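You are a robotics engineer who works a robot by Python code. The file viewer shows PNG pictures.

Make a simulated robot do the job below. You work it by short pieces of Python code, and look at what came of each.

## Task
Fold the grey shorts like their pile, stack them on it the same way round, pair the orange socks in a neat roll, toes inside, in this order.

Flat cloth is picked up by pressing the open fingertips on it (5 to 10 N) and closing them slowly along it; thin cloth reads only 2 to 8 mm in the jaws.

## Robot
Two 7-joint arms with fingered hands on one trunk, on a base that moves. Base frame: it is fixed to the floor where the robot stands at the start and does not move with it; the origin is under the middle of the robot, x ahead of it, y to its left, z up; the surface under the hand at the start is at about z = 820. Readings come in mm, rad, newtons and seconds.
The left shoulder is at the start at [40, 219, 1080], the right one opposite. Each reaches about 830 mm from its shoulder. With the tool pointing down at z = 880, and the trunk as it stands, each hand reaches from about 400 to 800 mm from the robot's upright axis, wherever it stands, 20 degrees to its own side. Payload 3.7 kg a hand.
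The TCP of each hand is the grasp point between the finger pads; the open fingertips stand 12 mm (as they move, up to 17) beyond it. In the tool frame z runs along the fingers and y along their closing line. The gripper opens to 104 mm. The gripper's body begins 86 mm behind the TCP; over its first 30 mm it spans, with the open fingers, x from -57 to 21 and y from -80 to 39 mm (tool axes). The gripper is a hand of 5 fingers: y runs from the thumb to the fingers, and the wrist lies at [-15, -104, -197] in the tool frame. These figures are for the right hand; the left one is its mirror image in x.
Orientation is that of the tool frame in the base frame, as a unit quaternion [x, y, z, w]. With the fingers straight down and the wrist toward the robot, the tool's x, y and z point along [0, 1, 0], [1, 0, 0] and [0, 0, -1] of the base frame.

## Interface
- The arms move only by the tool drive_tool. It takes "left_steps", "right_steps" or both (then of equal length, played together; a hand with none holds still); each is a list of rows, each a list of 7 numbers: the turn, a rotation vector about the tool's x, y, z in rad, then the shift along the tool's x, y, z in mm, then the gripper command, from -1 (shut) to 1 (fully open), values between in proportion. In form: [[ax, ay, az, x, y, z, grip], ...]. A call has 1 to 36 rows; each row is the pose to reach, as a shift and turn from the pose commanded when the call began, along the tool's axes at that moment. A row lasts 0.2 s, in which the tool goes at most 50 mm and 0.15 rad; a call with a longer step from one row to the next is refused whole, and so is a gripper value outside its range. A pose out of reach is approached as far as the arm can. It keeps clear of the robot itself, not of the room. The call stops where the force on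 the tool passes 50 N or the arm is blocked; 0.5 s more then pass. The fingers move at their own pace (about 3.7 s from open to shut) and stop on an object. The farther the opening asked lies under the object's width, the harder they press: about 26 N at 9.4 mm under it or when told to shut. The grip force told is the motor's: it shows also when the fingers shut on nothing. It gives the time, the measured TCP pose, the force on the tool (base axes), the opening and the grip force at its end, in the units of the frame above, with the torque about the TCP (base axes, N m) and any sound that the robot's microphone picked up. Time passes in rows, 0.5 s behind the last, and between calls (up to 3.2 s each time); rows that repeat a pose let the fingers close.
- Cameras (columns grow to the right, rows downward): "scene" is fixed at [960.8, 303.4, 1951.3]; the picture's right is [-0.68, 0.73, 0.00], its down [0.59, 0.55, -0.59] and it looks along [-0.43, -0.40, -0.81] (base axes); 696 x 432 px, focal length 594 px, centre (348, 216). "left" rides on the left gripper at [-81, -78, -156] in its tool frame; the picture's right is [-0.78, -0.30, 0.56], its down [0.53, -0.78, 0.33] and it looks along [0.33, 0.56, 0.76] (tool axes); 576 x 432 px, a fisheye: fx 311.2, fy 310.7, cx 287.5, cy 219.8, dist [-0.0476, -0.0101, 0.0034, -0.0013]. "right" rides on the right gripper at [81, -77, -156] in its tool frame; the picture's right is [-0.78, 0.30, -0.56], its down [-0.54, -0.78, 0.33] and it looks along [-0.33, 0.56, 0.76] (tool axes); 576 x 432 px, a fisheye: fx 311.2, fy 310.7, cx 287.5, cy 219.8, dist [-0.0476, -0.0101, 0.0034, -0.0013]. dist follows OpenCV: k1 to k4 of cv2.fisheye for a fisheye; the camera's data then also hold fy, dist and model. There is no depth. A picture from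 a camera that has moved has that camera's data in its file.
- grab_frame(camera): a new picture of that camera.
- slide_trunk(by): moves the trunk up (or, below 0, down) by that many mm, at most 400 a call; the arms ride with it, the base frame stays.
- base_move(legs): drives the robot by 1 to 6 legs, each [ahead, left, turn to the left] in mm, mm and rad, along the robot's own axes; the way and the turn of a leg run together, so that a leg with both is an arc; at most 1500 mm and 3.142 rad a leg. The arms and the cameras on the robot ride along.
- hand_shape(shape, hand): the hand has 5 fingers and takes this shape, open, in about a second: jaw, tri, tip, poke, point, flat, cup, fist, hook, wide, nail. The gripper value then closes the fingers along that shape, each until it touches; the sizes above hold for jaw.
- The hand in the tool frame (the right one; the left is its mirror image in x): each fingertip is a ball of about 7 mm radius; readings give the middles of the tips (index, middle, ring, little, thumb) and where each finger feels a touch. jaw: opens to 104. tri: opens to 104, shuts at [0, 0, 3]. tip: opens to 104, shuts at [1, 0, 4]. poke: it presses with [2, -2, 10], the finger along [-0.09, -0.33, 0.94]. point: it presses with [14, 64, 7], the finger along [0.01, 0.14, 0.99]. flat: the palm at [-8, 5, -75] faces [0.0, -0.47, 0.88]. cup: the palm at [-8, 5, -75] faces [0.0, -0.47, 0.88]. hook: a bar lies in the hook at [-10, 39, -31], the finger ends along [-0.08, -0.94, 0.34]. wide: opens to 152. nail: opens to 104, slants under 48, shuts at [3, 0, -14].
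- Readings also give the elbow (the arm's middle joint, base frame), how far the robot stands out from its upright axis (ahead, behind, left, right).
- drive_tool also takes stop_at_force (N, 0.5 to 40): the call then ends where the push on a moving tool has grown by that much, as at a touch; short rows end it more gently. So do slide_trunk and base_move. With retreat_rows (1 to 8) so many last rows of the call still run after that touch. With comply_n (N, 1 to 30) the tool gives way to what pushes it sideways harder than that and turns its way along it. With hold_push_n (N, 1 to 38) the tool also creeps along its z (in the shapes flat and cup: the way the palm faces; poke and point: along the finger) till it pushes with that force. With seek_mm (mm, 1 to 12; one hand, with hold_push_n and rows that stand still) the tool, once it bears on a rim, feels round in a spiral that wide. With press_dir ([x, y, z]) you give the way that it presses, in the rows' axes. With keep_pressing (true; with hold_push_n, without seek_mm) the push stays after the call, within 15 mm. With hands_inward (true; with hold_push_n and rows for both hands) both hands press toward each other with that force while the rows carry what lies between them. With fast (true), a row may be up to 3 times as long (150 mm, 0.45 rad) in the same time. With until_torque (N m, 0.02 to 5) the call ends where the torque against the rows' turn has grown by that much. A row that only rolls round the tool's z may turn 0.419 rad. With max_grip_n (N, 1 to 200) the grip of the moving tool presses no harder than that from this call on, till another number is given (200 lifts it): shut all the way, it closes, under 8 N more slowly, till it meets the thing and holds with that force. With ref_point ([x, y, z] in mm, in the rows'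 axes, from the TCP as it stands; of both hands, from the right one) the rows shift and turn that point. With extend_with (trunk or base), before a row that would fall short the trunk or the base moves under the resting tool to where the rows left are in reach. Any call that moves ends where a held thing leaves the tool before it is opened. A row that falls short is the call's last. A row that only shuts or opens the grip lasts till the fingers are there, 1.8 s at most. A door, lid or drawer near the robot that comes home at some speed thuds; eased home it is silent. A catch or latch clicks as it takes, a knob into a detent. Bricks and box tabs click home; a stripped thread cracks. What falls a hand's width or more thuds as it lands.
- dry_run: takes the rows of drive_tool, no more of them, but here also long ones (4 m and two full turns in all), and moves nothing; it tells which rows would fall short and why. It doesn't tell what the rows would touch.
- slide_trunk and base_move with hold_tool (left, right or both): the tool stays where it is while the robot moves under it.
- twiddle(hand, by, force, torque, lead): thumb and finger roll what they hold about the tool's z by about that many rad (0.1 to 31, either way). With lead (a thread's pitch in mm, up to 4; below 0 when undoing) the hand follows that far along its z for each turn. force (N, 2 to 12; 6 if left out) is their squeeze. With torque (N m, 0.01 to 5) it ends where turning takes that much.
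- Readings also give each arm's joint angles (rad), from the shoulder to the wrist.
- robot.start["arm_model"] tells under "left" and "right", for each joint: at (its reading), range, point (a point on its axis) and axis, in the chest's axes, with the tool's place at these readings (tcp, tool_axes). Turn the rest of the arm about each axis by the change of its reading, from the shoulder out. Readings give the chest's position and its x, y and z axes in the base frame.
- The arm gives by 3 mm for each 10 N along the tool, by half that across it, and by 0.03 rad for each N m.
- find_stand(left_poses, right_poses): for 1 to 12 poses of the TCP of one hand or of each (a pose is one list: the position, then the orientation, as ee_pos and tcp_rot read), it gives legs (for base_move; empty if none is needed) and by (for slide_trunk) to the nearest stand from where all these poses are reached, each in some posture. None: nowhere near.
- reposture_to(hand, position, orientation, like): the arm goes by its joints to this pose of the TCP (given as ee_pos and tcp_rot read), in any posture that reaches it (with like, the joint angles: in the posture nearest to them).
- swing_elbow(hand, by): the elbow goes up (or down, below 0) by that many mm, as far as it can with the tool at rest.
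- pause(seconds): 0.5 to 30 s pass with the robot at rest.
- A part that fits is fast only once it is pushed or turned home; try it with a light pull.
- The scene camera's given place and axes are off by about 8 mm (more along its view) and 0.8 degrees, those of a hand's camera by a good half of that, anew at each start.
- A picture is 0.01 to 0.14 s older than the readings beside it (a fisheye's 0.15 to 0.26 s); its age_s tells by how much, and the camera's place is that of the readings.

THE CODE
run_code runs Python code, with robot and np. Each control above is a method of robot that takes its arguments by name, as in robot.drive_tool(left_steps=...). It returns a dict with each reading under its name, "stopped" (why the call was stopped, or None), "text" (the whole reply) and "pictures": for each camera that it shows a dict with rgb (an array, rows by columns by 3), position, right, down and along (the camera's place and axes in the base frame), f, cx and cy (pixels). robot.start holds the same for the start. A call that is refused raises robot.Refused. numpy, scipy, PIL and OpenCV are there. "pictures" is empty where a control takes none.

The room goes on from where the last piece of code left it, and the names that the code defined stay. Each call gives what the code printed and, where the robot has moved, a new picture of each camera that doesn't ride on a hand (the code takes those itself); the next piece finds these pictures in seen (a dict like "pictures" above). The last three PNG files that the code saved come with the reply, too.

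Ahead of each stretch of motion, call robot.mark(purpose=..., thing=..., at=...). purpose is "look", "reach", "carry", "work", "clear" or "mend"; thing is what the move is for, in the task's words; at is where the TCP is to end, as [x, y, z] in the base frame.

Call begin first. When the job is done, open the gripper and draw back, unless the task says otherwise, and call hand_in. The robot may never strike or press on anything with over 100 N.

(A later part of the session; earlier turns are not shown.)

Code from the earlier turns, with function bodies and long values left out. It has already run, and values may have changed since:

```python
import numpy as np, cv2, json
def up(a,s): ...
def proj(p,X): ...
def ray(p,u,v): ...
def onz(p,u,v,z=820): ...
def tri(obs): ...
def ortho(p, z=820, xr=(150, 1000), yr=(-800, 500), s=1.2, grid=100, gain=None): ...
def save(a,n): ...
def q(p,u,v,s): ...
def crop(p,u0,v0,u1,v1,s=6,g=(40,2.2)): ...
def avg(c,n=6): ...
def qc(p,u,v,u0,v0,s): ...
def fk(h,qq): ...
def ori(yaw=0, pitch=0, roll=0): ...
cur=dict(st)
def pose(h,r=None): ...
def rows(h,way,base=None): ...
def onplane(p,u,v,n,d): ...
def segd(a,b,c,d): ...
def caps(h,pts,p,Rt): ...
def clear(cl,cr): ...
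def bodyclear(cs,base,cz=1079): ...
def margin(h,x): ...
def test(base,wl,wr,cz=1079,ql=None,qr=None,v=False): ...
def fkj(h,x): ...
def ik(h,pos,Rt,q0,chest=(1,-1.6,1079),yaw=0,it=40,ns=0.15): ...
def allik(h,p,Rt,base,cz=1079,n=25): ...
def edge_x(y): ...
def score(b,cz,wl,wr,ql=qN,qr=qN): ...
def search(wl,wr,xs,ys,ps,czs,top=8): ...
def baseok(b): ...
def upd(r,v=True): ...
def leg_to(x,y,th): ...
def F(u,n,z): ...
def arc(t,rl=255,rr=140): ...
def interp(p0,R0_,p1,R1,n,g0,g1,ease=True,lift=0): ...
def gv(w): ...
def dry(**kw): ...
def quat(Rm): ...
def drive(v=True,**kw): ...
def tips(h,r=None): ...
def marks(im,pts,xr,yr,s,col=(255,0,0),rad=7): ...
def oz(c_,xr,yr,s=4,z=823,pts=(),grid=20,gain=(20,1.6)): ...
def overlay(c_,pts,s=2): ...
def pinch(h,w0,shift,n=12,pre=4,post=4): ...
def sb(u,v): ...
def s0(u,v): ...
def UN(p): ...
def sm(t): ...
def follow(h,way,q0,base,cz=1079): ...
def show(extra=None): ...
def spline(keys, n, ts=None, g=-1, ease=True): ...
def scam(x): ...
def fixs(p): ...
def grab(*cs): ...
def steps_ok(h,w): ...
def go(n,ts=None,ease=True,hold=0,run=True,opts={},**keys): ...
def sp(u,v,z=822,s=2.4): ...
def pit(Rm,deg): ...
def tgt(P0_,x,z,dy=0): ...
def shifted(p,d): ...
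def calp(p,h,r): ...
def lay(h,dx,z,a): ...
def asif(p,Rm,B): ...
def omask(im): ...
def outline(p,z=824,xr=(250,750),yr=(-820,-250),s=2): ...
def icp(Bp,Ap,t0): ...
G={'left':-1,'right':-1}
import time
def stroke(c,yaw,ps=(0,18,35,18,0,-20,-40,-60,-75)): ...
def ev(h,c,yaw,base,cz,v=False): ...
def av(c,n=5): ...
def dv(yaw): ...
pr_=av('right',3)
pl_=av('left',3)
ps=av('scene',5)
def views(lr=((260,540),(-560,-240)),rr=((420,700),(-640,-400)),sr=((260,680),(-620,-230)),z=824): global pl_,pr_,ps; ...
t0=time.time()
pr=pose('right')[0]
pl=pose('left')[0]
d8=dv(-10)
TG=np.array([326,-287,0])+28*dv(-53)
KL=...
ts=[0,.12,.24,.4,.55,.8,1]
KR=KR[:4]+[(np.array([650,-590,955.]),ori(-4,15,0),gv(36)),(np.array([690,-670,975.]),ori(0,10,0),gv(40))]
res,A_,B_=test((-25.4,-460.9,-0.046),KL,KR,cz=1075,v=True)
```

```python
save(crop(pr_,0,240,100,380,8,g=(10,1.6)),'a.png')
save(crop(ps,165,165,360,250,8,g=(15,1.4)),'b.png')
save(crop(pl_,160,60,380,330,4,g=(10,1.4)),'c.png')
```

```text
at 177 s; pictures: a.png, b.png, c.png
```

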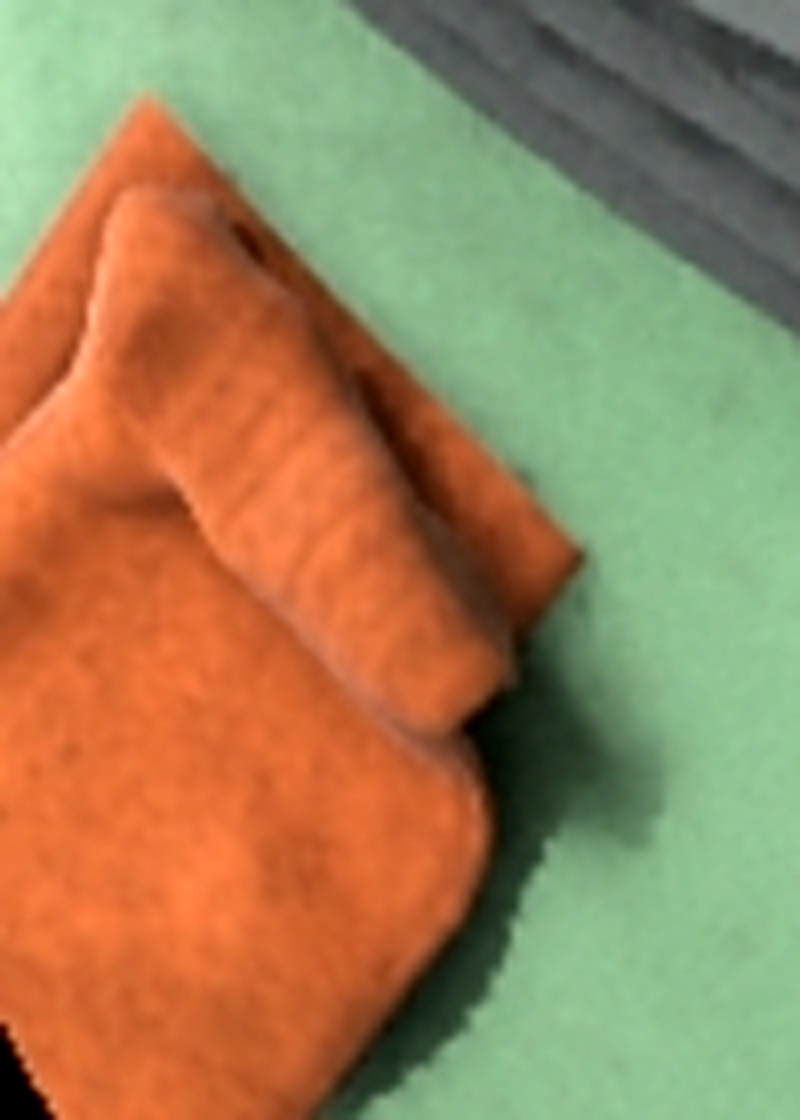

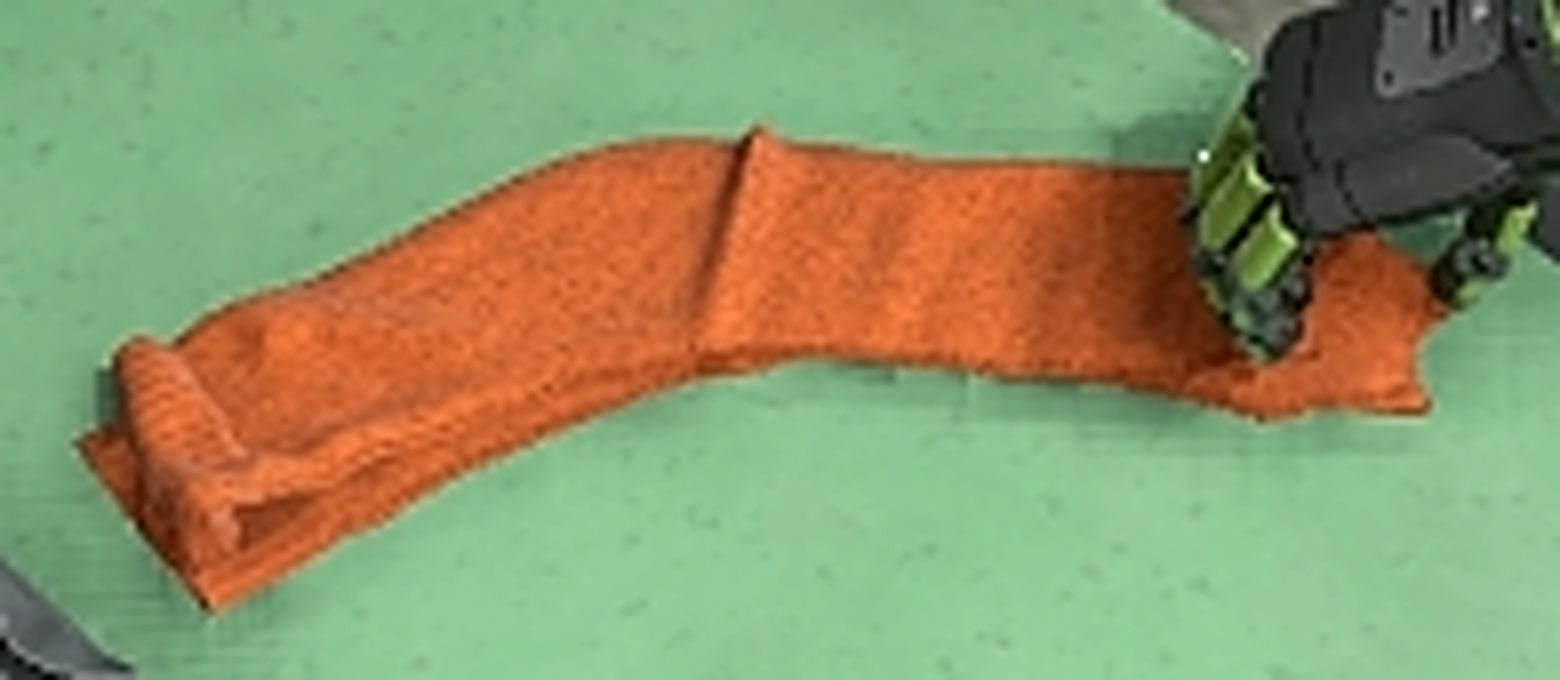

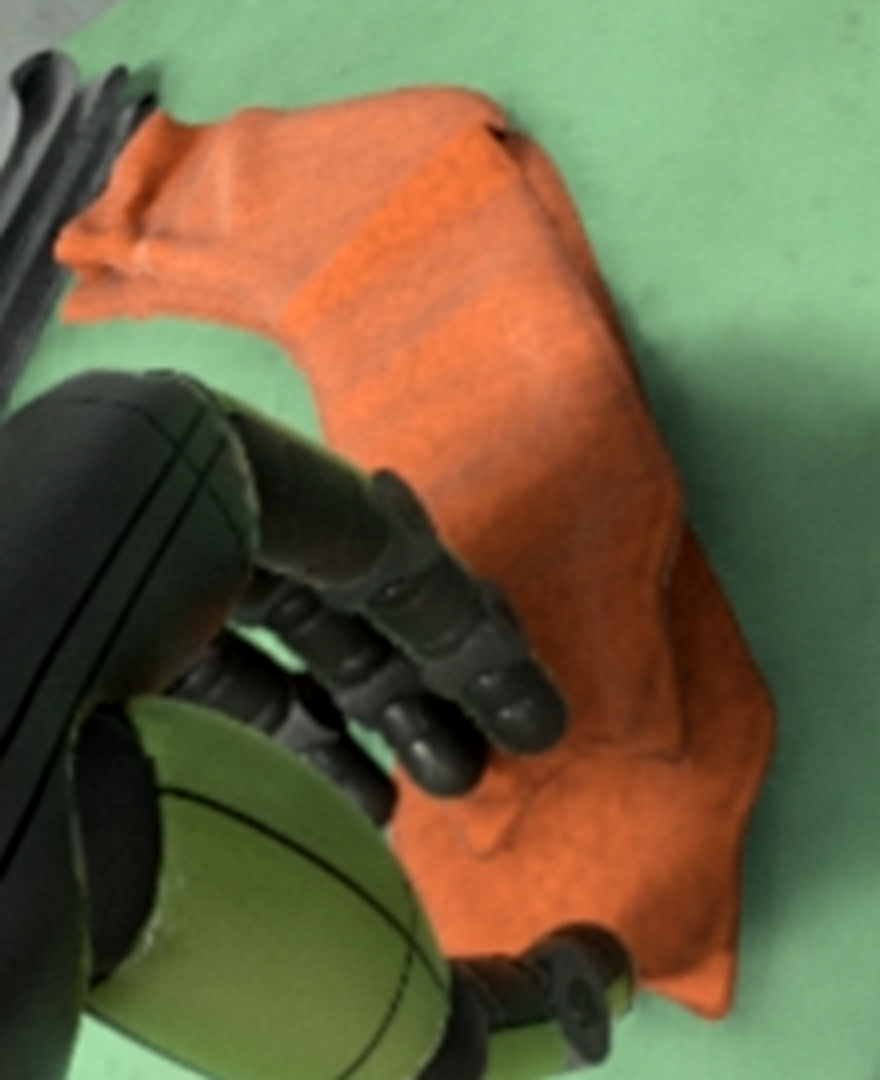

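```python
yw=-58; d1=dv(yw)
T=np.array([339,-293,0])+d1*30; T[2]=837
robot.mark(purpose='reach',thing='toes of the orange socks',at=[float(T[0]),float(T[1]),832.])
pl=pose('left')[0]
r=go(4,ts=[0,.6,1],left=[((pl+3*T)/4*[1,1,0]+[0,0,844],ori(yw+1,3,0),gv(36)),(T,ori(yw,2.5,0),gv(36))])
r=drive(left=pinch('left',36,d1*4,n=11,pre=4,post=4),hold_push_n=8); G['left']=-1
print(tips('left'))
def views2(c=None,z=826):
    global pl_,ps
    pl_=av('left',3); ps=av('scene',5)
    c=pose('left')[0] if c is None else np.array(c,float)
    u,v=proj(ps,np.array([c[0],c[1],835.])); u=int(u); v=int(v)
    save(crop(pl_,170,100,420,380,4,g=(10,1.5)),'a.png')
    save(crop(ps,max(0,u-75),v-50,u+55,v+35,11,g=(15,1.4)),'b.png'); print('scene crop origin',max(0,u-75),v-50)
views2()
```

```text
every row is in reach
t 178.0 stopped None base [-25.4, -460.9, -0.046] chest [-26.0, -455.2, 1074.5]
  left [355.5, -318.4, 836.2] F [-0.1, -0.1, -0.1] w 36.2 g 0.1 q [1.52, 1.19, -1.69, 2.29, 1.31, -0.78, 0.21]
  right [690.8, -671.0, 972.2] F [0.0, -0.3, -0.5] w 37.8 g 0.1 q [1.55, 0.43, -1.24, 1.0, 0.98, -1.11, 0.55]
   left joints allow a turn about the tool's z of : [3.491, -2.269]
t 184.9 stopped None base [-25.4, -460.9, -0.046] chest [-26.8, -455.6, 1074.7]
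  left [357.8, -323.2, 833.0] F [-0.4, -0.5, 6.9] w 0.0 g 25.7 q [1.5, 1.17, -1.68, 2.28, 1.29, -0.77, 0.22]
  right [690.3, -671.5, 972.5] F [-0.2, 0.1, 0.1] w 37.8 g 0.1 q [1.55, 0.43, -1.24, 1.0, 0.98, -1.11, 0.55]
   left_mean force : [0.23, -0.81, 8.23]
   right_mean force : [-0.33, -0.06, 0.06]
   left joints allow a turn about the tool's z of : [3.491, -2.269]
[[ 353.30588614 -329.57457199  829.14671924]
 [ 367.63888713 -317.99881225  829.62302709]
 [ 381.51066438 -307.93578092  831.5515489 ]
 [ 393.8900129  -301.47279441  845.20407745]
 [ 360.40883577 -325.27037648  832.14705383]]
scene crop origin 252 151
at 185 s; pictures: scene, a.png, b.png
```

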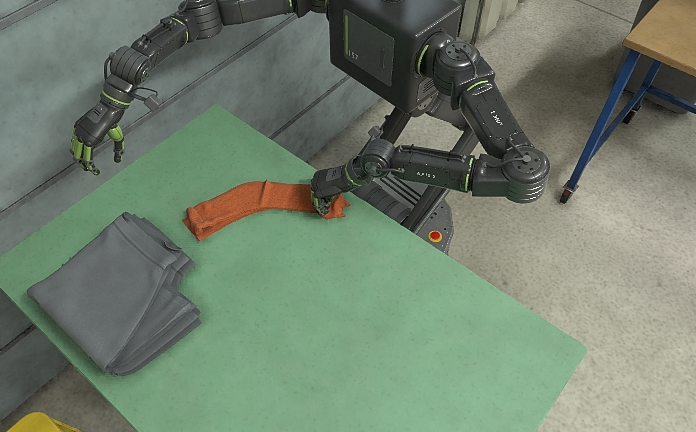

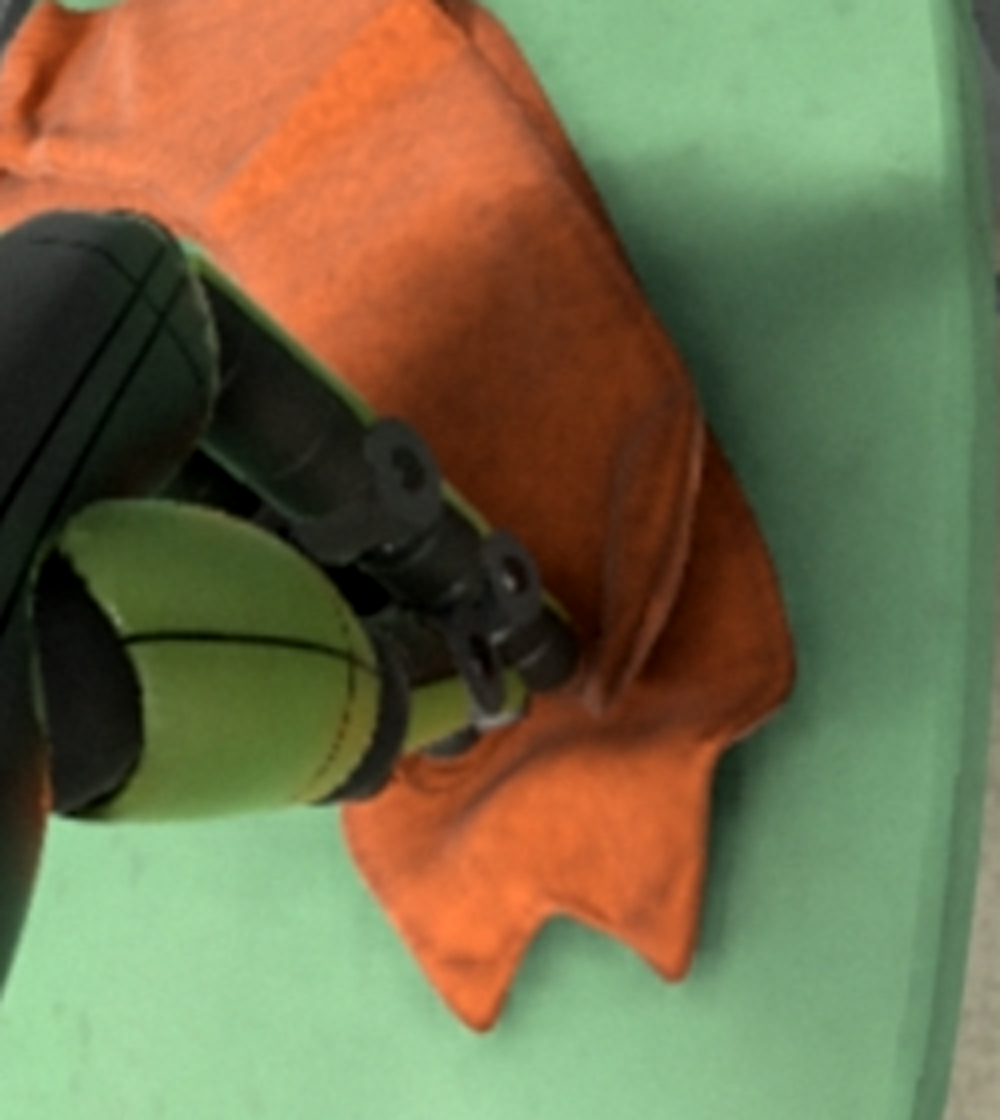

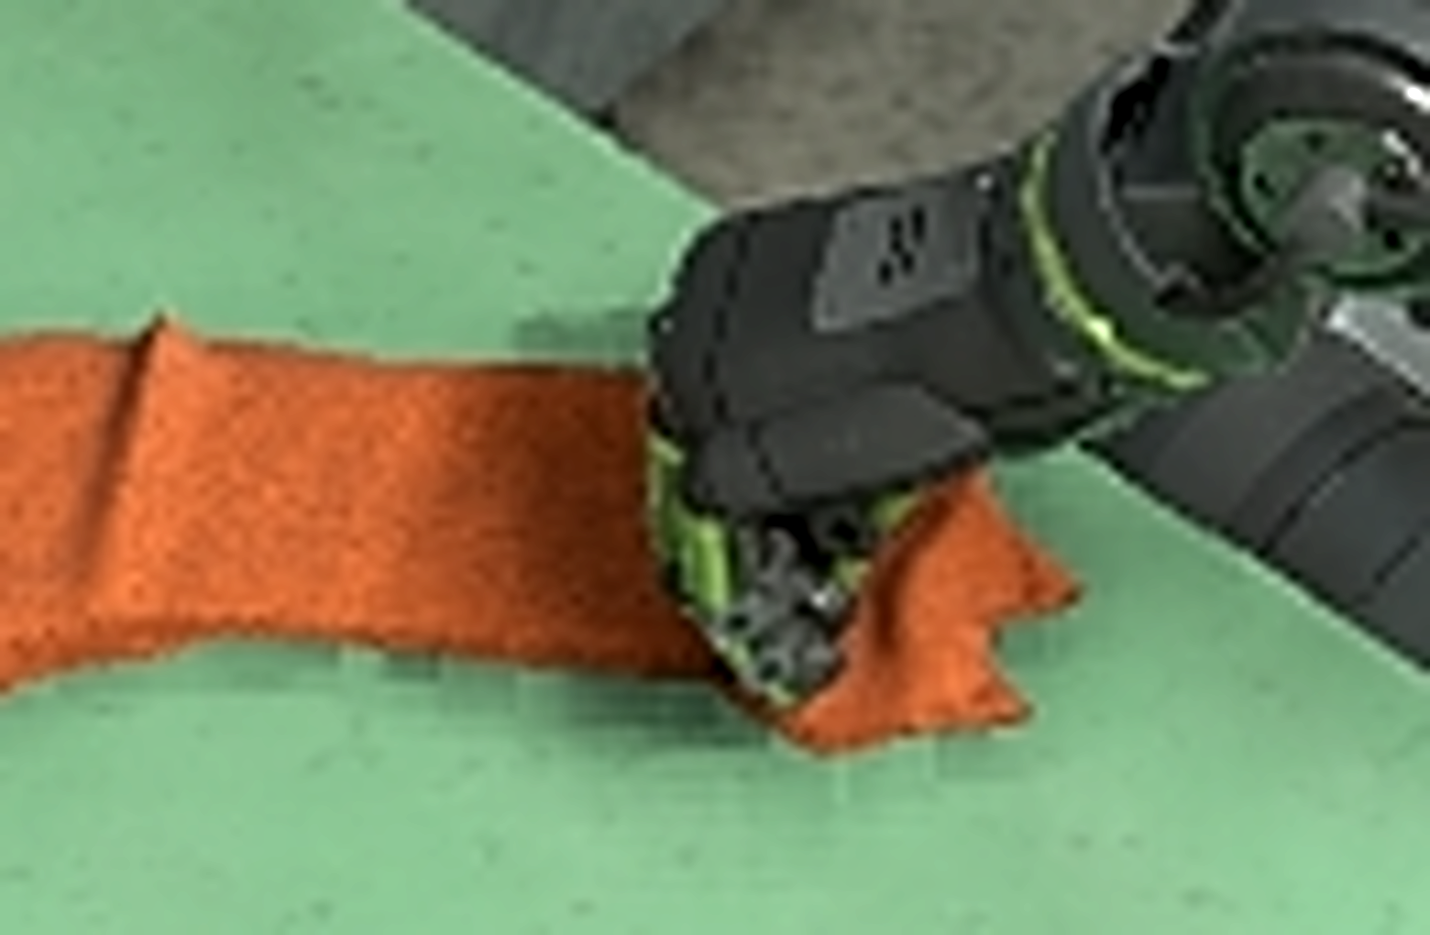

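```python
for nm,l,s_ in (('A outer pt',(678,975),(1078,592)),('A inner pt',(483,1027),(1027,715)),('A notch',(555,915),(992,628)),('A outer shoulder',(792,685),(975,470)),('A inner shoulder',(345,820),(825,752))):
    X,e=tri([qc(pl_,*l,170,100,4),qc(ps,*s_,252,151,11)])
    print(nm,X.round(1),np.round(e,1),onz(*qc(pl_,*l,170,100,4),z=823).round(),onz(*qc(ps,*s_,252,151,11),z=823).round())
```

```text
A outer pt [ 323.1 -284.1  822.9] [0.1 0.1] [ 323. -284.  823.] [ 323. -284.  823.]
A inner pt [ 354.7 -270.2  822.3] [0. 0.] [ 354. -270.  823.] [ 355. -270.  823.]
A notch [ 344.  -290.1  825.1] [0. 0.] [ 345. -290.  823.] [ 343. -291.  823.]
A outer shoulder [ 312.4 -326.3  821.4] [1.8 1.8] [ 313. -328.  823.] [ 313. -323.  823.]
A inner shoulder [ 390.8 -298.1  821.6] [1.9 1.9] [ 391. -300.  823.] [ 391. -295.  823.]
at 185 s; pictures: none, as the robot has not moved
```

```python
qL=np.array(cur['left_joint angles']); qR=np.array(cur['right_joint angles'])
res=[]
for bx in(-60,-90,-120,-150):
    for by in(-460,-420):
        for th in(-0.35,-0.2,-0.046):
            for cz in(1075,1130):
                o=[]
                W=[(np.array([297,-322,833.]),ori(-45,2,0)),(np.array([280,-305,830.]),ori(-45,20,0)),(np.array([278,-303,820.]),ori(-45,40,0))]
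                F=follow('left',W[:1]*2+W,qL,(bx,by,th),cz)[2:]
                o.append((max(x[1]+300*x[2] for x in F),0,min(margin('left',x[0]) for x in F),min(bodyclear(x[4],(bx,by,th),cz) for x in F)))
                for c,yaw in(((315,-340),-45),((370,-380),-30),((390,-390),-10)):
                    err,mg,bc=ev('left',c,yaw,(bx,by,th),cz); o.append((max(err[:8]),err[8],min(mg[:8]),bc))
                o=np.array(o)
                res.append((round(o[:,0].max(),1),round(o[:,1].max(),1),round(o[:,2].min(),2),round(o[:,3].min()),bx,by,th,cz,*o[:,0].round(),*o[:,2].round(2)))
res.sort(key=lambda r_:(r_[0]>3,-r_[2],r_[0]))
for r_ in res[:10]: print([float(x) for x in r_])
print()
for r_ in res:
    if r_[5]==-460 and r_[6]==-0.046: print([float(x) for x in r_])
# table edge in the left camera
save(oz(pl_,(240,400),(-440,-220),s=5,z=819,pts=[t for t in tips('left')]),'a.png')
```

```text
[0.0, 167.4, 0.15, 136.0, -150.0, -460.0, -0.35, 1130.0, 0.0, 0.0, 0.0, 0.0, 0.15, 0.2, 0.27, 0.25]
[0.0, 85.0, 0.14, 113.0, -90.0, -460.0, -0.046, 1130.0, 0.0, 0.0, 0.0, 0.0, 0.14, 0.2, 0.28, 0.2]
[0.0, 185.2, 0.14, 122.0, -120.0, -460.0, -0.2, 1130.0, 0.0, 0.0, 0.0, 0.0, 0.14, 0.2, 0.27, 0.24]
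[0.0, 288.8, 0.11, 122.0, -150.0, -420.0, -0.35, 1130.0, 0.0, 0.0, 0.0, 0.0, 0.11, 0.19, 0.28, 0.2]
[0.0, 70.2, 0.07, 110.0, -120.0, -460.0, -0.35, 1130.0, 0.0, 0.0, 0.0, 0.0, 0.07, 0.11, 0.18, 0.19]
[0.0, 74.6, 0.06, 95.0, -90.0, -460.0, -0.2, 1130.0, 0.0, 0.0, 0.0, 0.0, 0.06, 0.1, 0.18, 0.21]
[0.0, 60.0, 0.05, 85.0, -60.0, -460.0, -0.046, 1130.0, 0.0, 0.0, 0.0, 0.0, 0.05, 0.1, 0.19, 0.23]
[0.0, 148.6, 0.04, 108.0, -90.0, -460.0, -0.046, 1075.0, 0.0, 0.0, 0.0, 0.0, 0.04, 0.12, 0.17, 0.16]
[0.0, 58.8, 0.04, 122.0, -120.0, -460.0, -0.2, 1075.0, 0.0, 0.0, 0.0, 0.0, 0.04, 0.12, 0.16, 0.18]
[0.0, 77.8, 0.03, 75.0, -60.0, -420.0, -0.046, 1130.0, 0.0, 0.0, 0.0, 0.0, 0.03, 0.1, 0.22, 0.27]

[0.0, 85.0, 0.14, 113.0, -90.0, -460.0, -0.046, 1130.0, 0.0, 0.0, 0.0, 0.0, 0.14, 0.2, 0.28, 0.2]
[0.0, 60.0, 0.05, 85.0, -60.0, -460.0, -0.046, 1130.0, 0.0, 0.0, 0.0, 0.0, 0.05, 0.1, 0.19, 0.23]
[0.0, 148.6, 0.04, 108.0, -90.0, -460.0, -0.046, 1075.0, 0.0, 0.0, 0.0, 0.0, 0.04, 0.12, 0.17, 0.16]
[23.8, 23.2, 0.02, 81.0, -60.0, -460.0, -0.046, 1075.0, 24.0, 0.0, 0.0, 0.0, 0.02, 0.03, 0.07, 0.12]
[72.0, 235.9, 0.02, 142.0, -120.0, -460.0, -0.046, 1130.0, 0.0, 0.0, 8.0, 72.0, 0.23, 0.3, 0.15, 0.02]
[85.3, 89.6, 0.02, 133.0, -120.0, -460.0, -0.046, 1075.0, 0.0, 0.0, 3.0, 85.0, 0.14, 0.21, 0.1, 0.02]
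[178.2, 341.3, 0.02, 168.0, -150.0, -460.0, -0.046, 1130.0, 0.0, 0.0, 68.0, 178.0, 0.32, 0.37, 0.02, 0.17]
[259.0, 169.8, 0.02, 158.0, -150.0, -460.0, -0.046, 1075.0, 0.0, 0.0, 52.0, 259.0, 0.24, 0.31, 0.02, 0.02]
at 185 s; pictures: a.png
```

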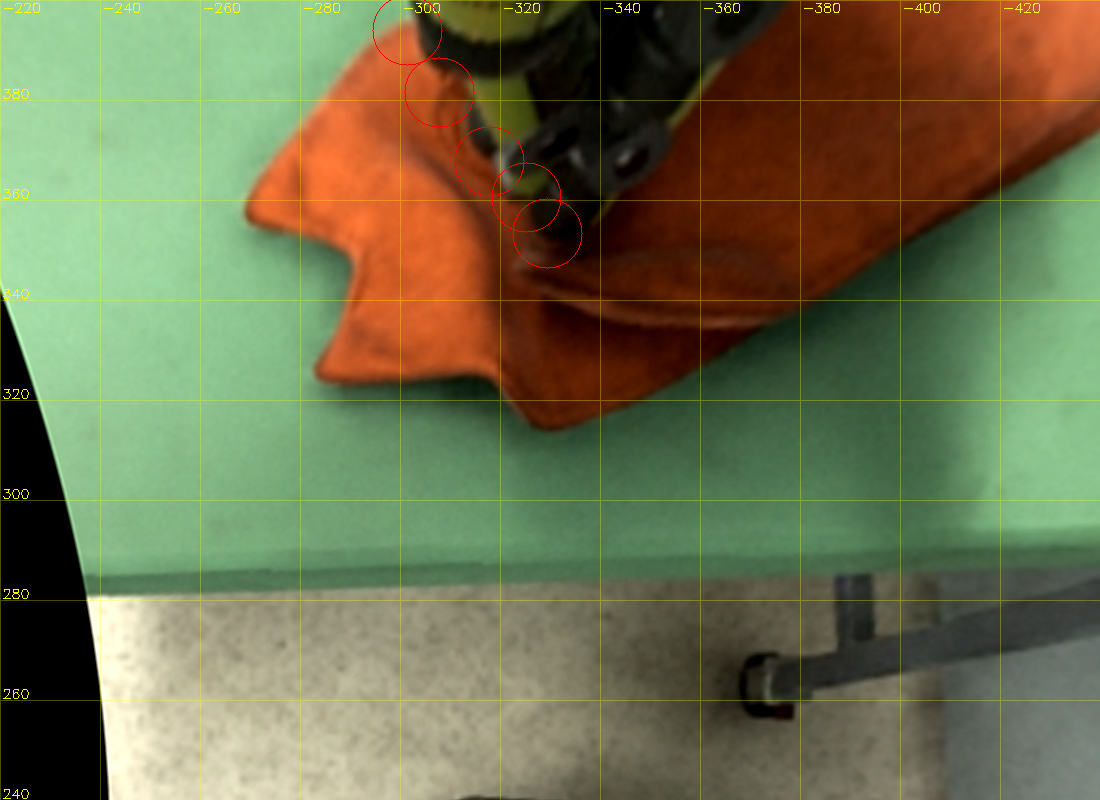

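```python
robot.mark(purpose='mend',thing='slide the sock toes over the table edge to grip them',at=[297.,-338.,833.])
r=upd(robot.base_move(legs=[leg_to(-108,-461,-0.046)],hold_tool='left'))
pl,Rl=pose('left'); tp=tips('left'); mid=(tp[0]+tp[1])/2; off=Rl.T@(mid-pl)
m1=np.array([298.5,-340,mid[2]])
WL=[]
for i in range(1,13):
    t=sm(i/12); Rm=ori(-58+26*t,2.5,0)
    WL.append((mid+(m1-mid)*t-Rm@off,Rm,-1))
print(np.round(WL[-1][0],1))
dd=dry(left=WL)
if not any('fall short' in k for k in dd):
    r=drive(left=WL,hold_push_n=5)
print(tips('left'))
views2()
save(np.hstack([oz(pl_,(220,460),(-480,-240),s=3.5,z=821,pts=[t for t in tips('left')]),oz(ps,(220,640),(-600,-240),s=2,z=824,gain=(20,1.3))]),'c.png')
```

```text
t 187.4 stopped None base [-112.4, -459.2, -0.045] chest [-109.6, -455.1, 1074.6]
  left [357.4, -322.3, 832.8] F [-1.6, 0.3, 7.2] w 0.0 g 26.1 q [1.49, 1.02, -1.64, 1.96, 1.5, -0.77, -0.02]
  right [608.0, -669.3, 972.0] F [-0.3, 0.2, -0.6] w 37.8 g 0.1 q [1.55, 0.43, -1.24, 1.0, 0.98, -1.11, 0.55]
[ 295.8 -340.6  832.8]
every row is in reach
t 190.2 stopped None base [-112.3, -459.3, -0.045] chest [-109.3, -455.3, 1074.6]
  left [297.6, -340.6, 832.7] F [1.4, 0.4, 5.7] w 0.0 g 25.8 q [1.41, 1.03, -1.6, 2.34, 0.84, -1.06, 0.97]
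  right [607.7, -669.9, 972.3] F [0.0, -0.2, -0.7] w 37.8 g 0.1 q [1.55, 0.43, -1.24, 1.0, 0.98, -1.11, 0.55]
   left joints allow a turn about the tool's z of : [3.84, -1.92]
[[ 296.28112645 -348.2761164   828.82471814]
 [ 304.27703712 -331.6799842   829.3667593 ]
 [ 312.49857084 -316.65167198  831.35829513]
 [ 320.8709594  -305.54214494  845.06564785]
 [ 300.80407654 -341.91315892  830.56704262]]
scene crop origin 264 132
at 190 s; pictures: scene, a.png, b.png, c.png
```

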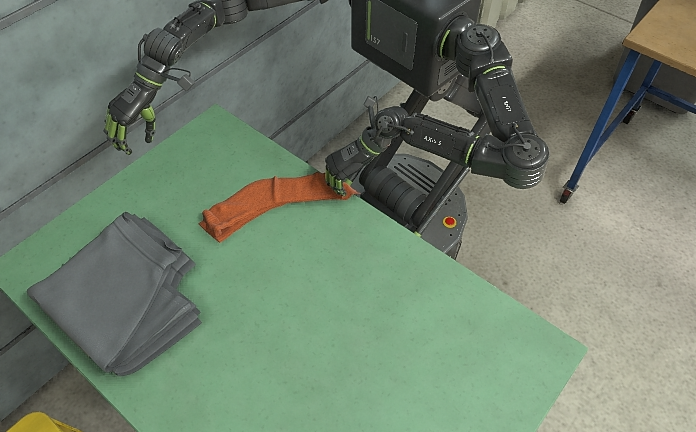

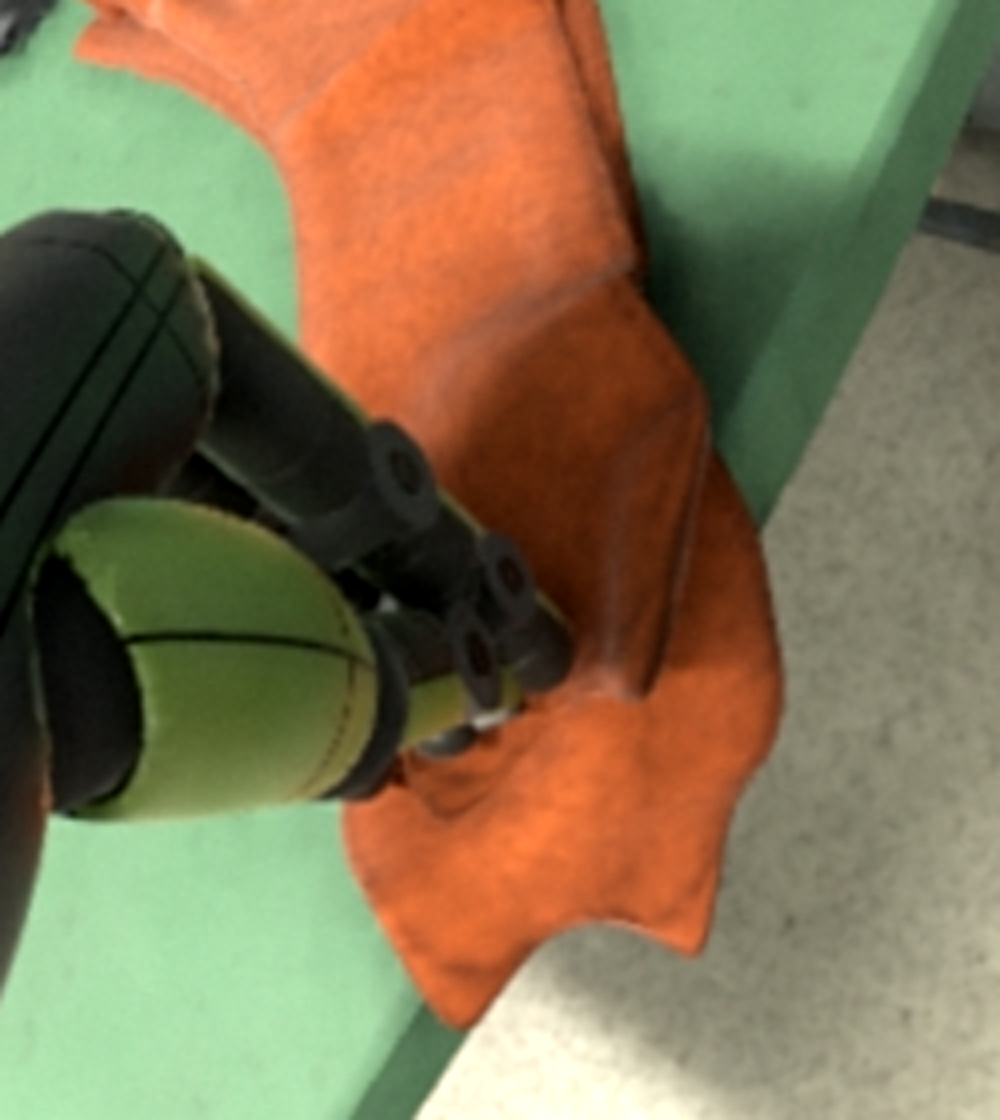

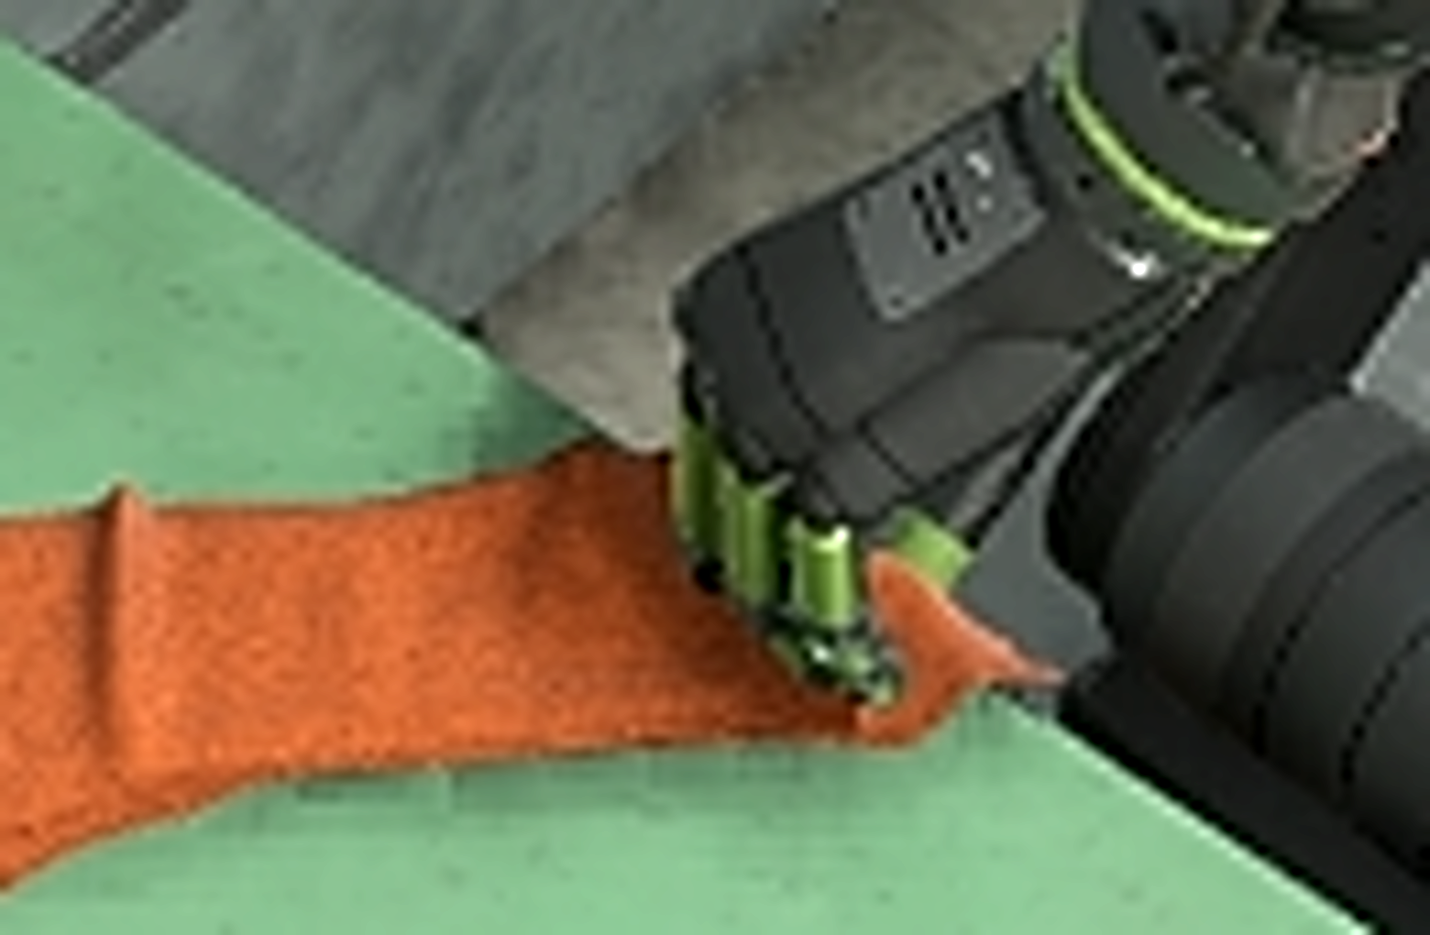

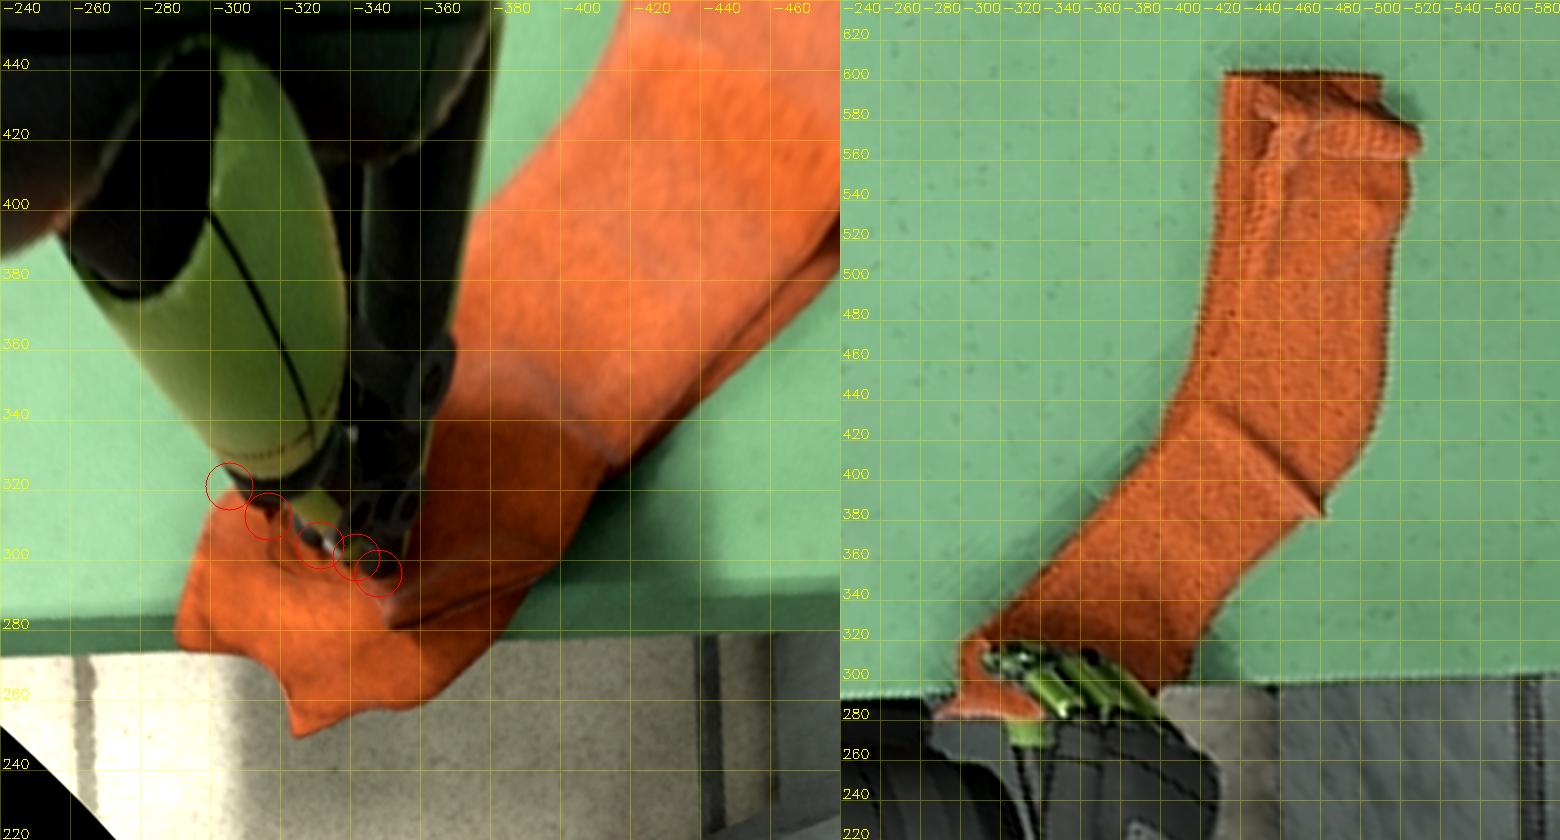

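```python
def tf(o,yaw,Th,Fi,grip=None,lat=0):
    # pose from thumb / finger ball centres (u along yaw from o, z)
    Th=np.array(Th,float);Fi=np.array(Fi,float); D=Fi-Th; dist=np.hypot(*D); pit=np.degrees(np.arctan2(D[1]+1.0,D[0]))
    Rm=ori(yaw,pit,0); m=(Th+Fi)/2
    p=np.array([o[0],o[1],0.])+dv(yaw)*m[0]+dv(yaw+90)*lat+[0,0,m[1]]-Rm@np.array([0,0,3.5])
    return (p,Rm,gv(max(0,dist-14)) if grip is None else grip)
O=(279.,-324.); yw=-40
pl=pose('left')[0]
K=[(pl+[0,0,14],ori(-33,3,0),gv(6)),tf(O,-37,(-18,846),(24,851)),tf(O,yw,(-36,832),(24,849)),tf(O,yw,(-33,802),(20,844)),tf(O,yw,(-20,793),(31,840))]
for k in K: print(k[0].round(1),round(k[2],2))
robot.mark(purpose='reach',thing='toes of the orange socks',at=K[-1][0].tolist())
qL=np.array(cur['left_joint angles'])
for x in follow('left',K,qL,(-112.3,-459.3,-0.045),1075): print(round(x[1]+300*x[2],1),x[0].round(2))
r=go(16,ts=[0,.16,.42,.62,.85,1],ease=False,left=K)
if r:
    print(tips('left')); views2()
```

```text
[ 297.6 -340.6  846.7] -0.88
[ 281.  -325.5  852. ] -0.46
[ 273.6 -319.5  843.9] -0.07
[ 272.3 -318.4  825.7] 0.03
[ 281.4 -326.   819. ] 0.06
0.0 [ 1.44  1.05 -1.58  2.36  0.9  -1.06  0.94]
0.0 [ 1.41  1.2  -1.58  2.44  0.84 -0.92  0.86]
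0.0 [ 1.28  1.33 -1.61  2.49  0.59 -0.69  0.89]
0.0 [ 0.74  1.42 -1.47  2.42 -0.82 -0.46  1.88]
0.0 [ 0.68  1.36 -1.45  2.36 -1.04 -0.5   2.04]
every row is in reach
t 193.8 stopped None base [-112.3, -459.3, -0.045] chest [-109.5, -454.8, 1074.5]
  left [279.3, -327.0, 816.5] F [0.1, 0.2, -0.3] w 54.3 g 0.1 q [0.62, 1.34, -1.39, 2.37, -1.0, -0.5, 1.99]
  right [608.0, -669.2, 972.2] F [0.1, -0.2, -0.7] w 37.8 g 0.0 q [1.55, 0.43, -1.24, 1.0, 0.98, -1.11, 0.55]
   left joints allow a turn about the tool's z of : [0.349, -0.698]
[[ 296.82101062 -350.17235459  837.07975145]
 [ 307.33949899 -336.16072885  836.91929341]
 [ 317.38898844 -321.22832174  840.11475576]
 [ 321.18533118 -305.76155028  850.00145199]
 [ 260.78723086 -311.99377952  789.42250518]]
scene crop origin 273 131
at 194 s; pictures: scene, a.png, b.png
```

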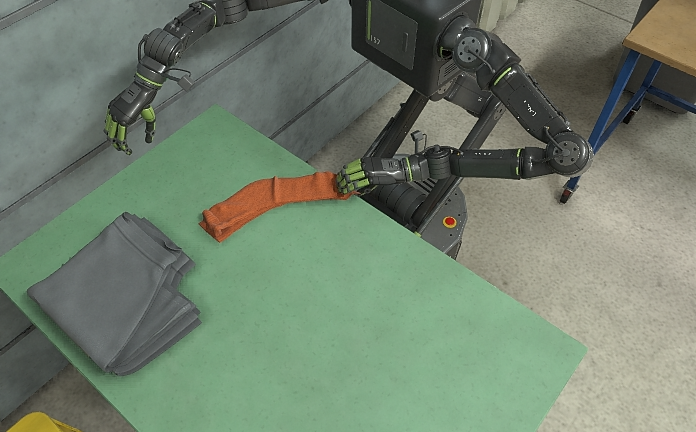

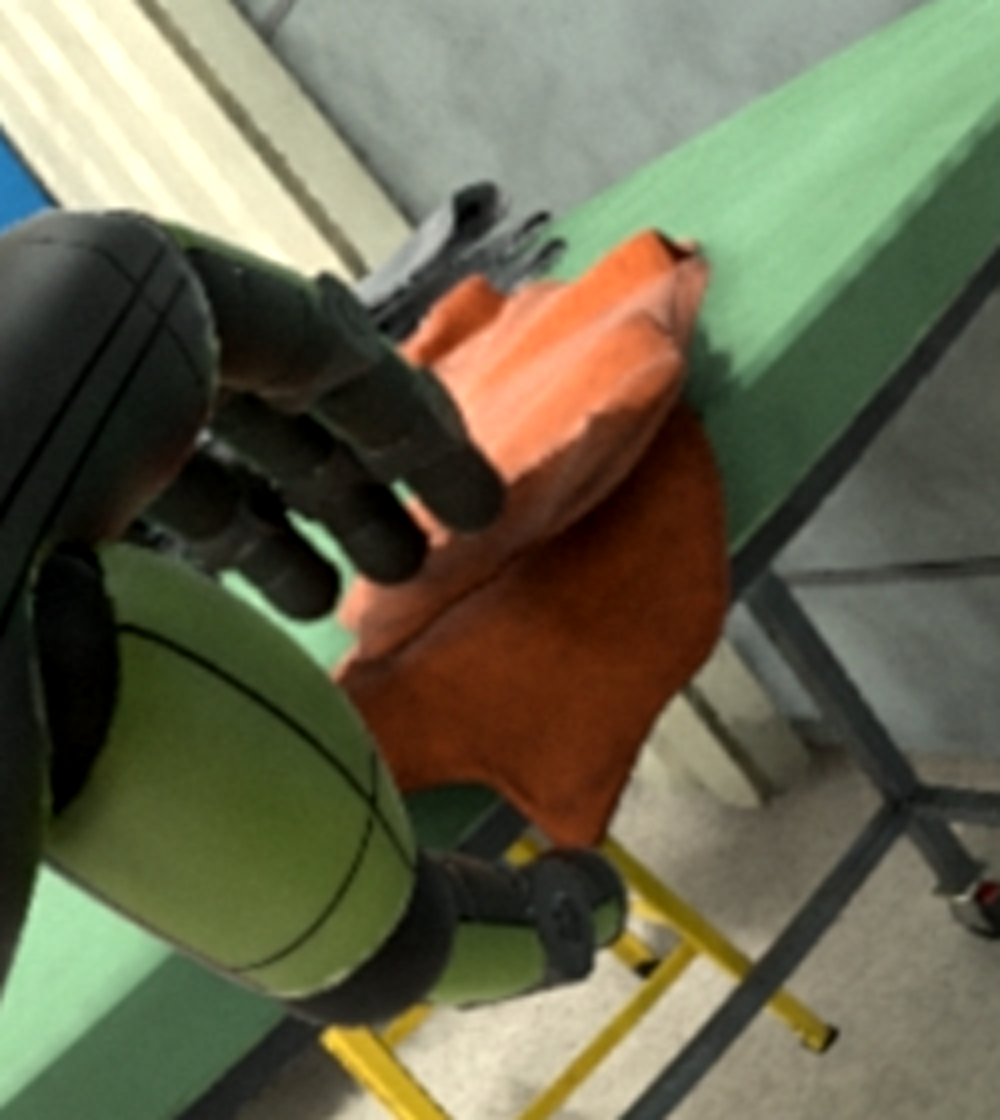

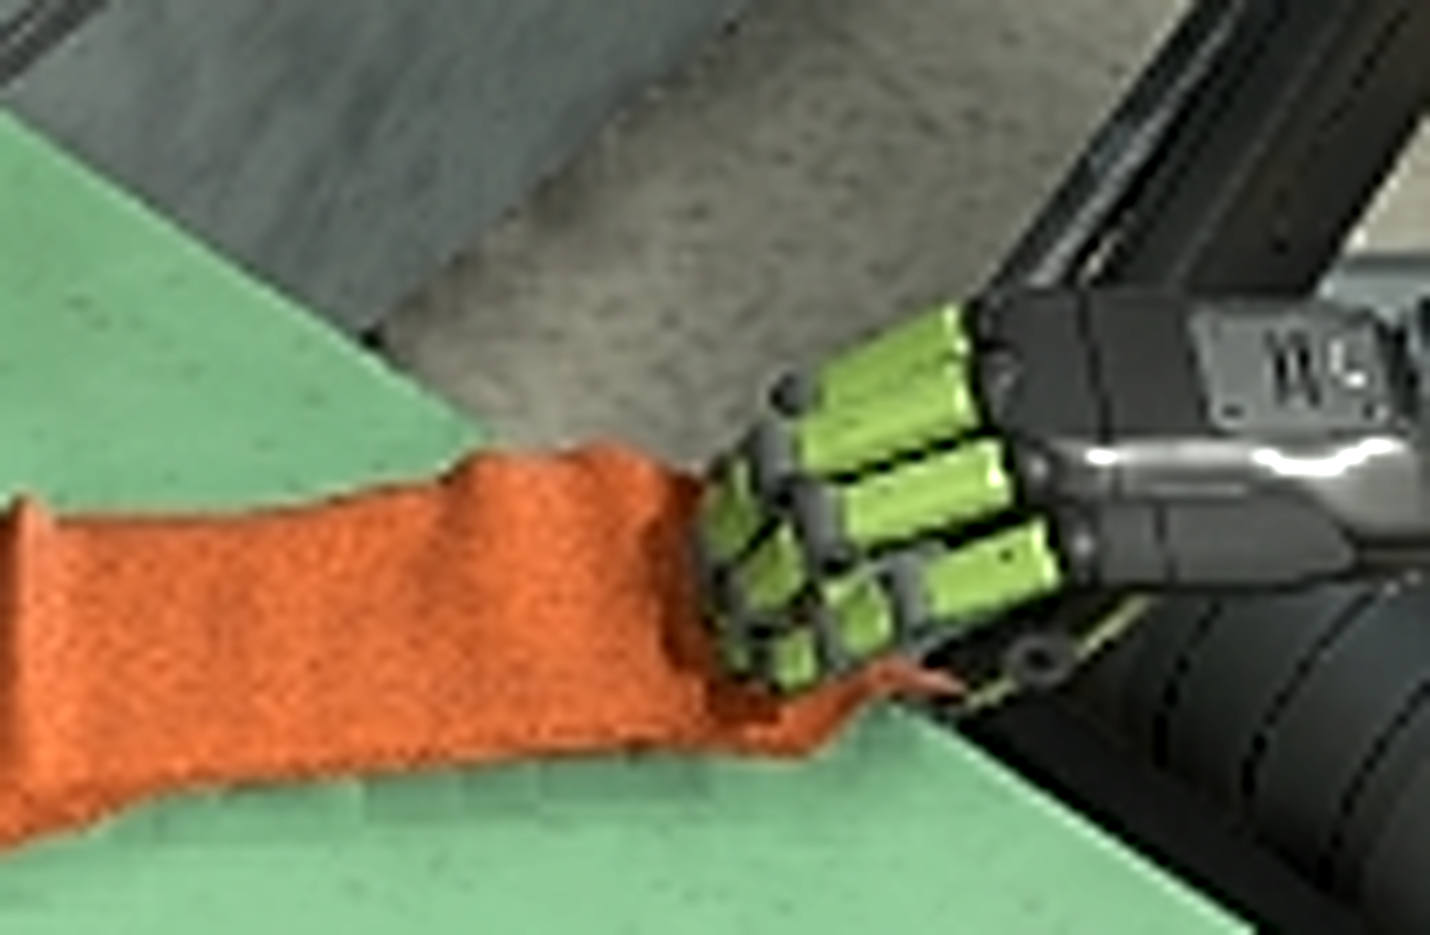

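```python
pc,Rc_=pose('left'); camt=Rc_.T@(pl_['position']-pc)
cam0=np.array([297.6,-340.6,832.7])+ori(-32,2.5,0)@camt
def isect(c0,X0,p,u,v):
    d0=(np.array(X0)-c0); d0/=np.linalg.norm(d0); d1=ray(p,u,v)
    A=np.zeros((3,3));b=np.zeros(3)
    for c_,d_ in((c0,d0),(p['position'],d1)):
        M=np.eye(3)-np.outer(d_,d_);A+=M;b+=M@c_
    X=np.linalg.solve(A,b); return X.round(1),round(np.linalg.norm(np.cross(X-c0,d0)),1)
print(cam0,pl_['position'])
print('notch',isect(cam0,(269,-318,821),*qc(pl_,485,785,170,100,4)))
print('outer pt',isect(cam0,(249,-324,821),*qc(pl_,585,858,170,100,4)))
print('B outer pt',isect(cam0,(280,-351,821),*qc(pl_,500,570,170,100,4)))
for uv in((1000,55),(860,250),(760,390),(150,975),(10,1095)): print('table edge',onz(*qc(pl_,*uv,170,100,4),z=819).round(1))
u,v=proj(pl_,tips('left')); print(np.round((u-170)*4),np.round((v-100)*4))
```

```text
[ 183.38734622 -361.14737091  985.35339522] [ 102.95881618 -281.75234927  876.71811023]
notch (array([ 275.7, -315.2,  807.4]), np.float64(0.8))
outer pt (array([ 260.2, -317.3,  793.7]), np.float64(0.5))
B outer pt (array([ 279.5, -346.2,  827. ]), np.float64(5.7))
table edge [ 344.5 -592.   819. ]
table edge [ 302.7 -456.8  819. ]
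table edge [ 283.6 -401.2  819. ]
table edge [ 281.1 -258.8  819. ]
table edge [ 282.1 -228.2  819. ]
[469. 390. 301. 197. 577.] [496. 552. 594. 608. 899.]
at 194 s; pictures: none, as the robot has not moved
```

```python
O=(279.,-325.); yw=-42
K=[tf(O,yw,(-17,783),(39,838)),tf(O,yw,(-1,784),(53,839)),tf(O,yw,(-1,808),(44,843)),tf(O,yw,(0,829),(37,848)),tf(O,yw,(12,830),(34,846)),tf(O,yw,(17,831),(29,839),grip=-1)]
for k in K: print(k[0].round(1),round(k[2],2))
robot.mark(purpose='reach',thing='toes of the orange socks',at=K[-1][0].tolist())
r=go(18,ts=[0,.12,.26,.48,.68,.85,1],ease=False,left=K,hold=3)
if r:
    print(tips('left')); views2()
```

```text
[ 285.3 -330.7  813. ] 0.24
[ 296.4 -340.7  813.9] 0.21
[ 293.4 -337.9  828.2] -0.17
[ 291.5 -336.3  841.6] -0.47
[ 294.5 -339.   840.8] -0.75
[ 294.5 -339.   837.8] -1
every row is in reach
t 198.5 stopped None base [-112.3, -459.3, -0.045] chest [-109.5, -454.9, 1074.5]
  left [294.6, -338.4, 838.3] F [0.2, 0.4, 1.3] w 0.0 g 26.2 q [0.92, 1.32, -1.5, 2.4, -0.38, -0.43, 1.55]
  right [607.9, -669.6, 972.2] F [0.0, -0.2, -0.5] w 37.8 g 0.0 q [1.55, 0.43, -1.24, 1.0, 0.98, -1.11, 0.55]
   left_mean force : [0.24, 0.27, 1.31]
   right_mean force : [0.01, -0.18, -0.58]
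   left joints allow a turn about the tool's z of : [4.712, -0.524]
[[ 295.85116338 -348.13388278  838.37820626]
 [ 307.11516079 -335.81316694  836.78373972]
 [ 313.69219557 -317.91902611  837.17404402]
 [ 318.25457343 -302.45090965  848.63799104]
 [ 290.97258282 -336.52600457  830.88043224]]
scene crop origin 265 132
at 200 s; pictures: scene, a.png, b.png
```

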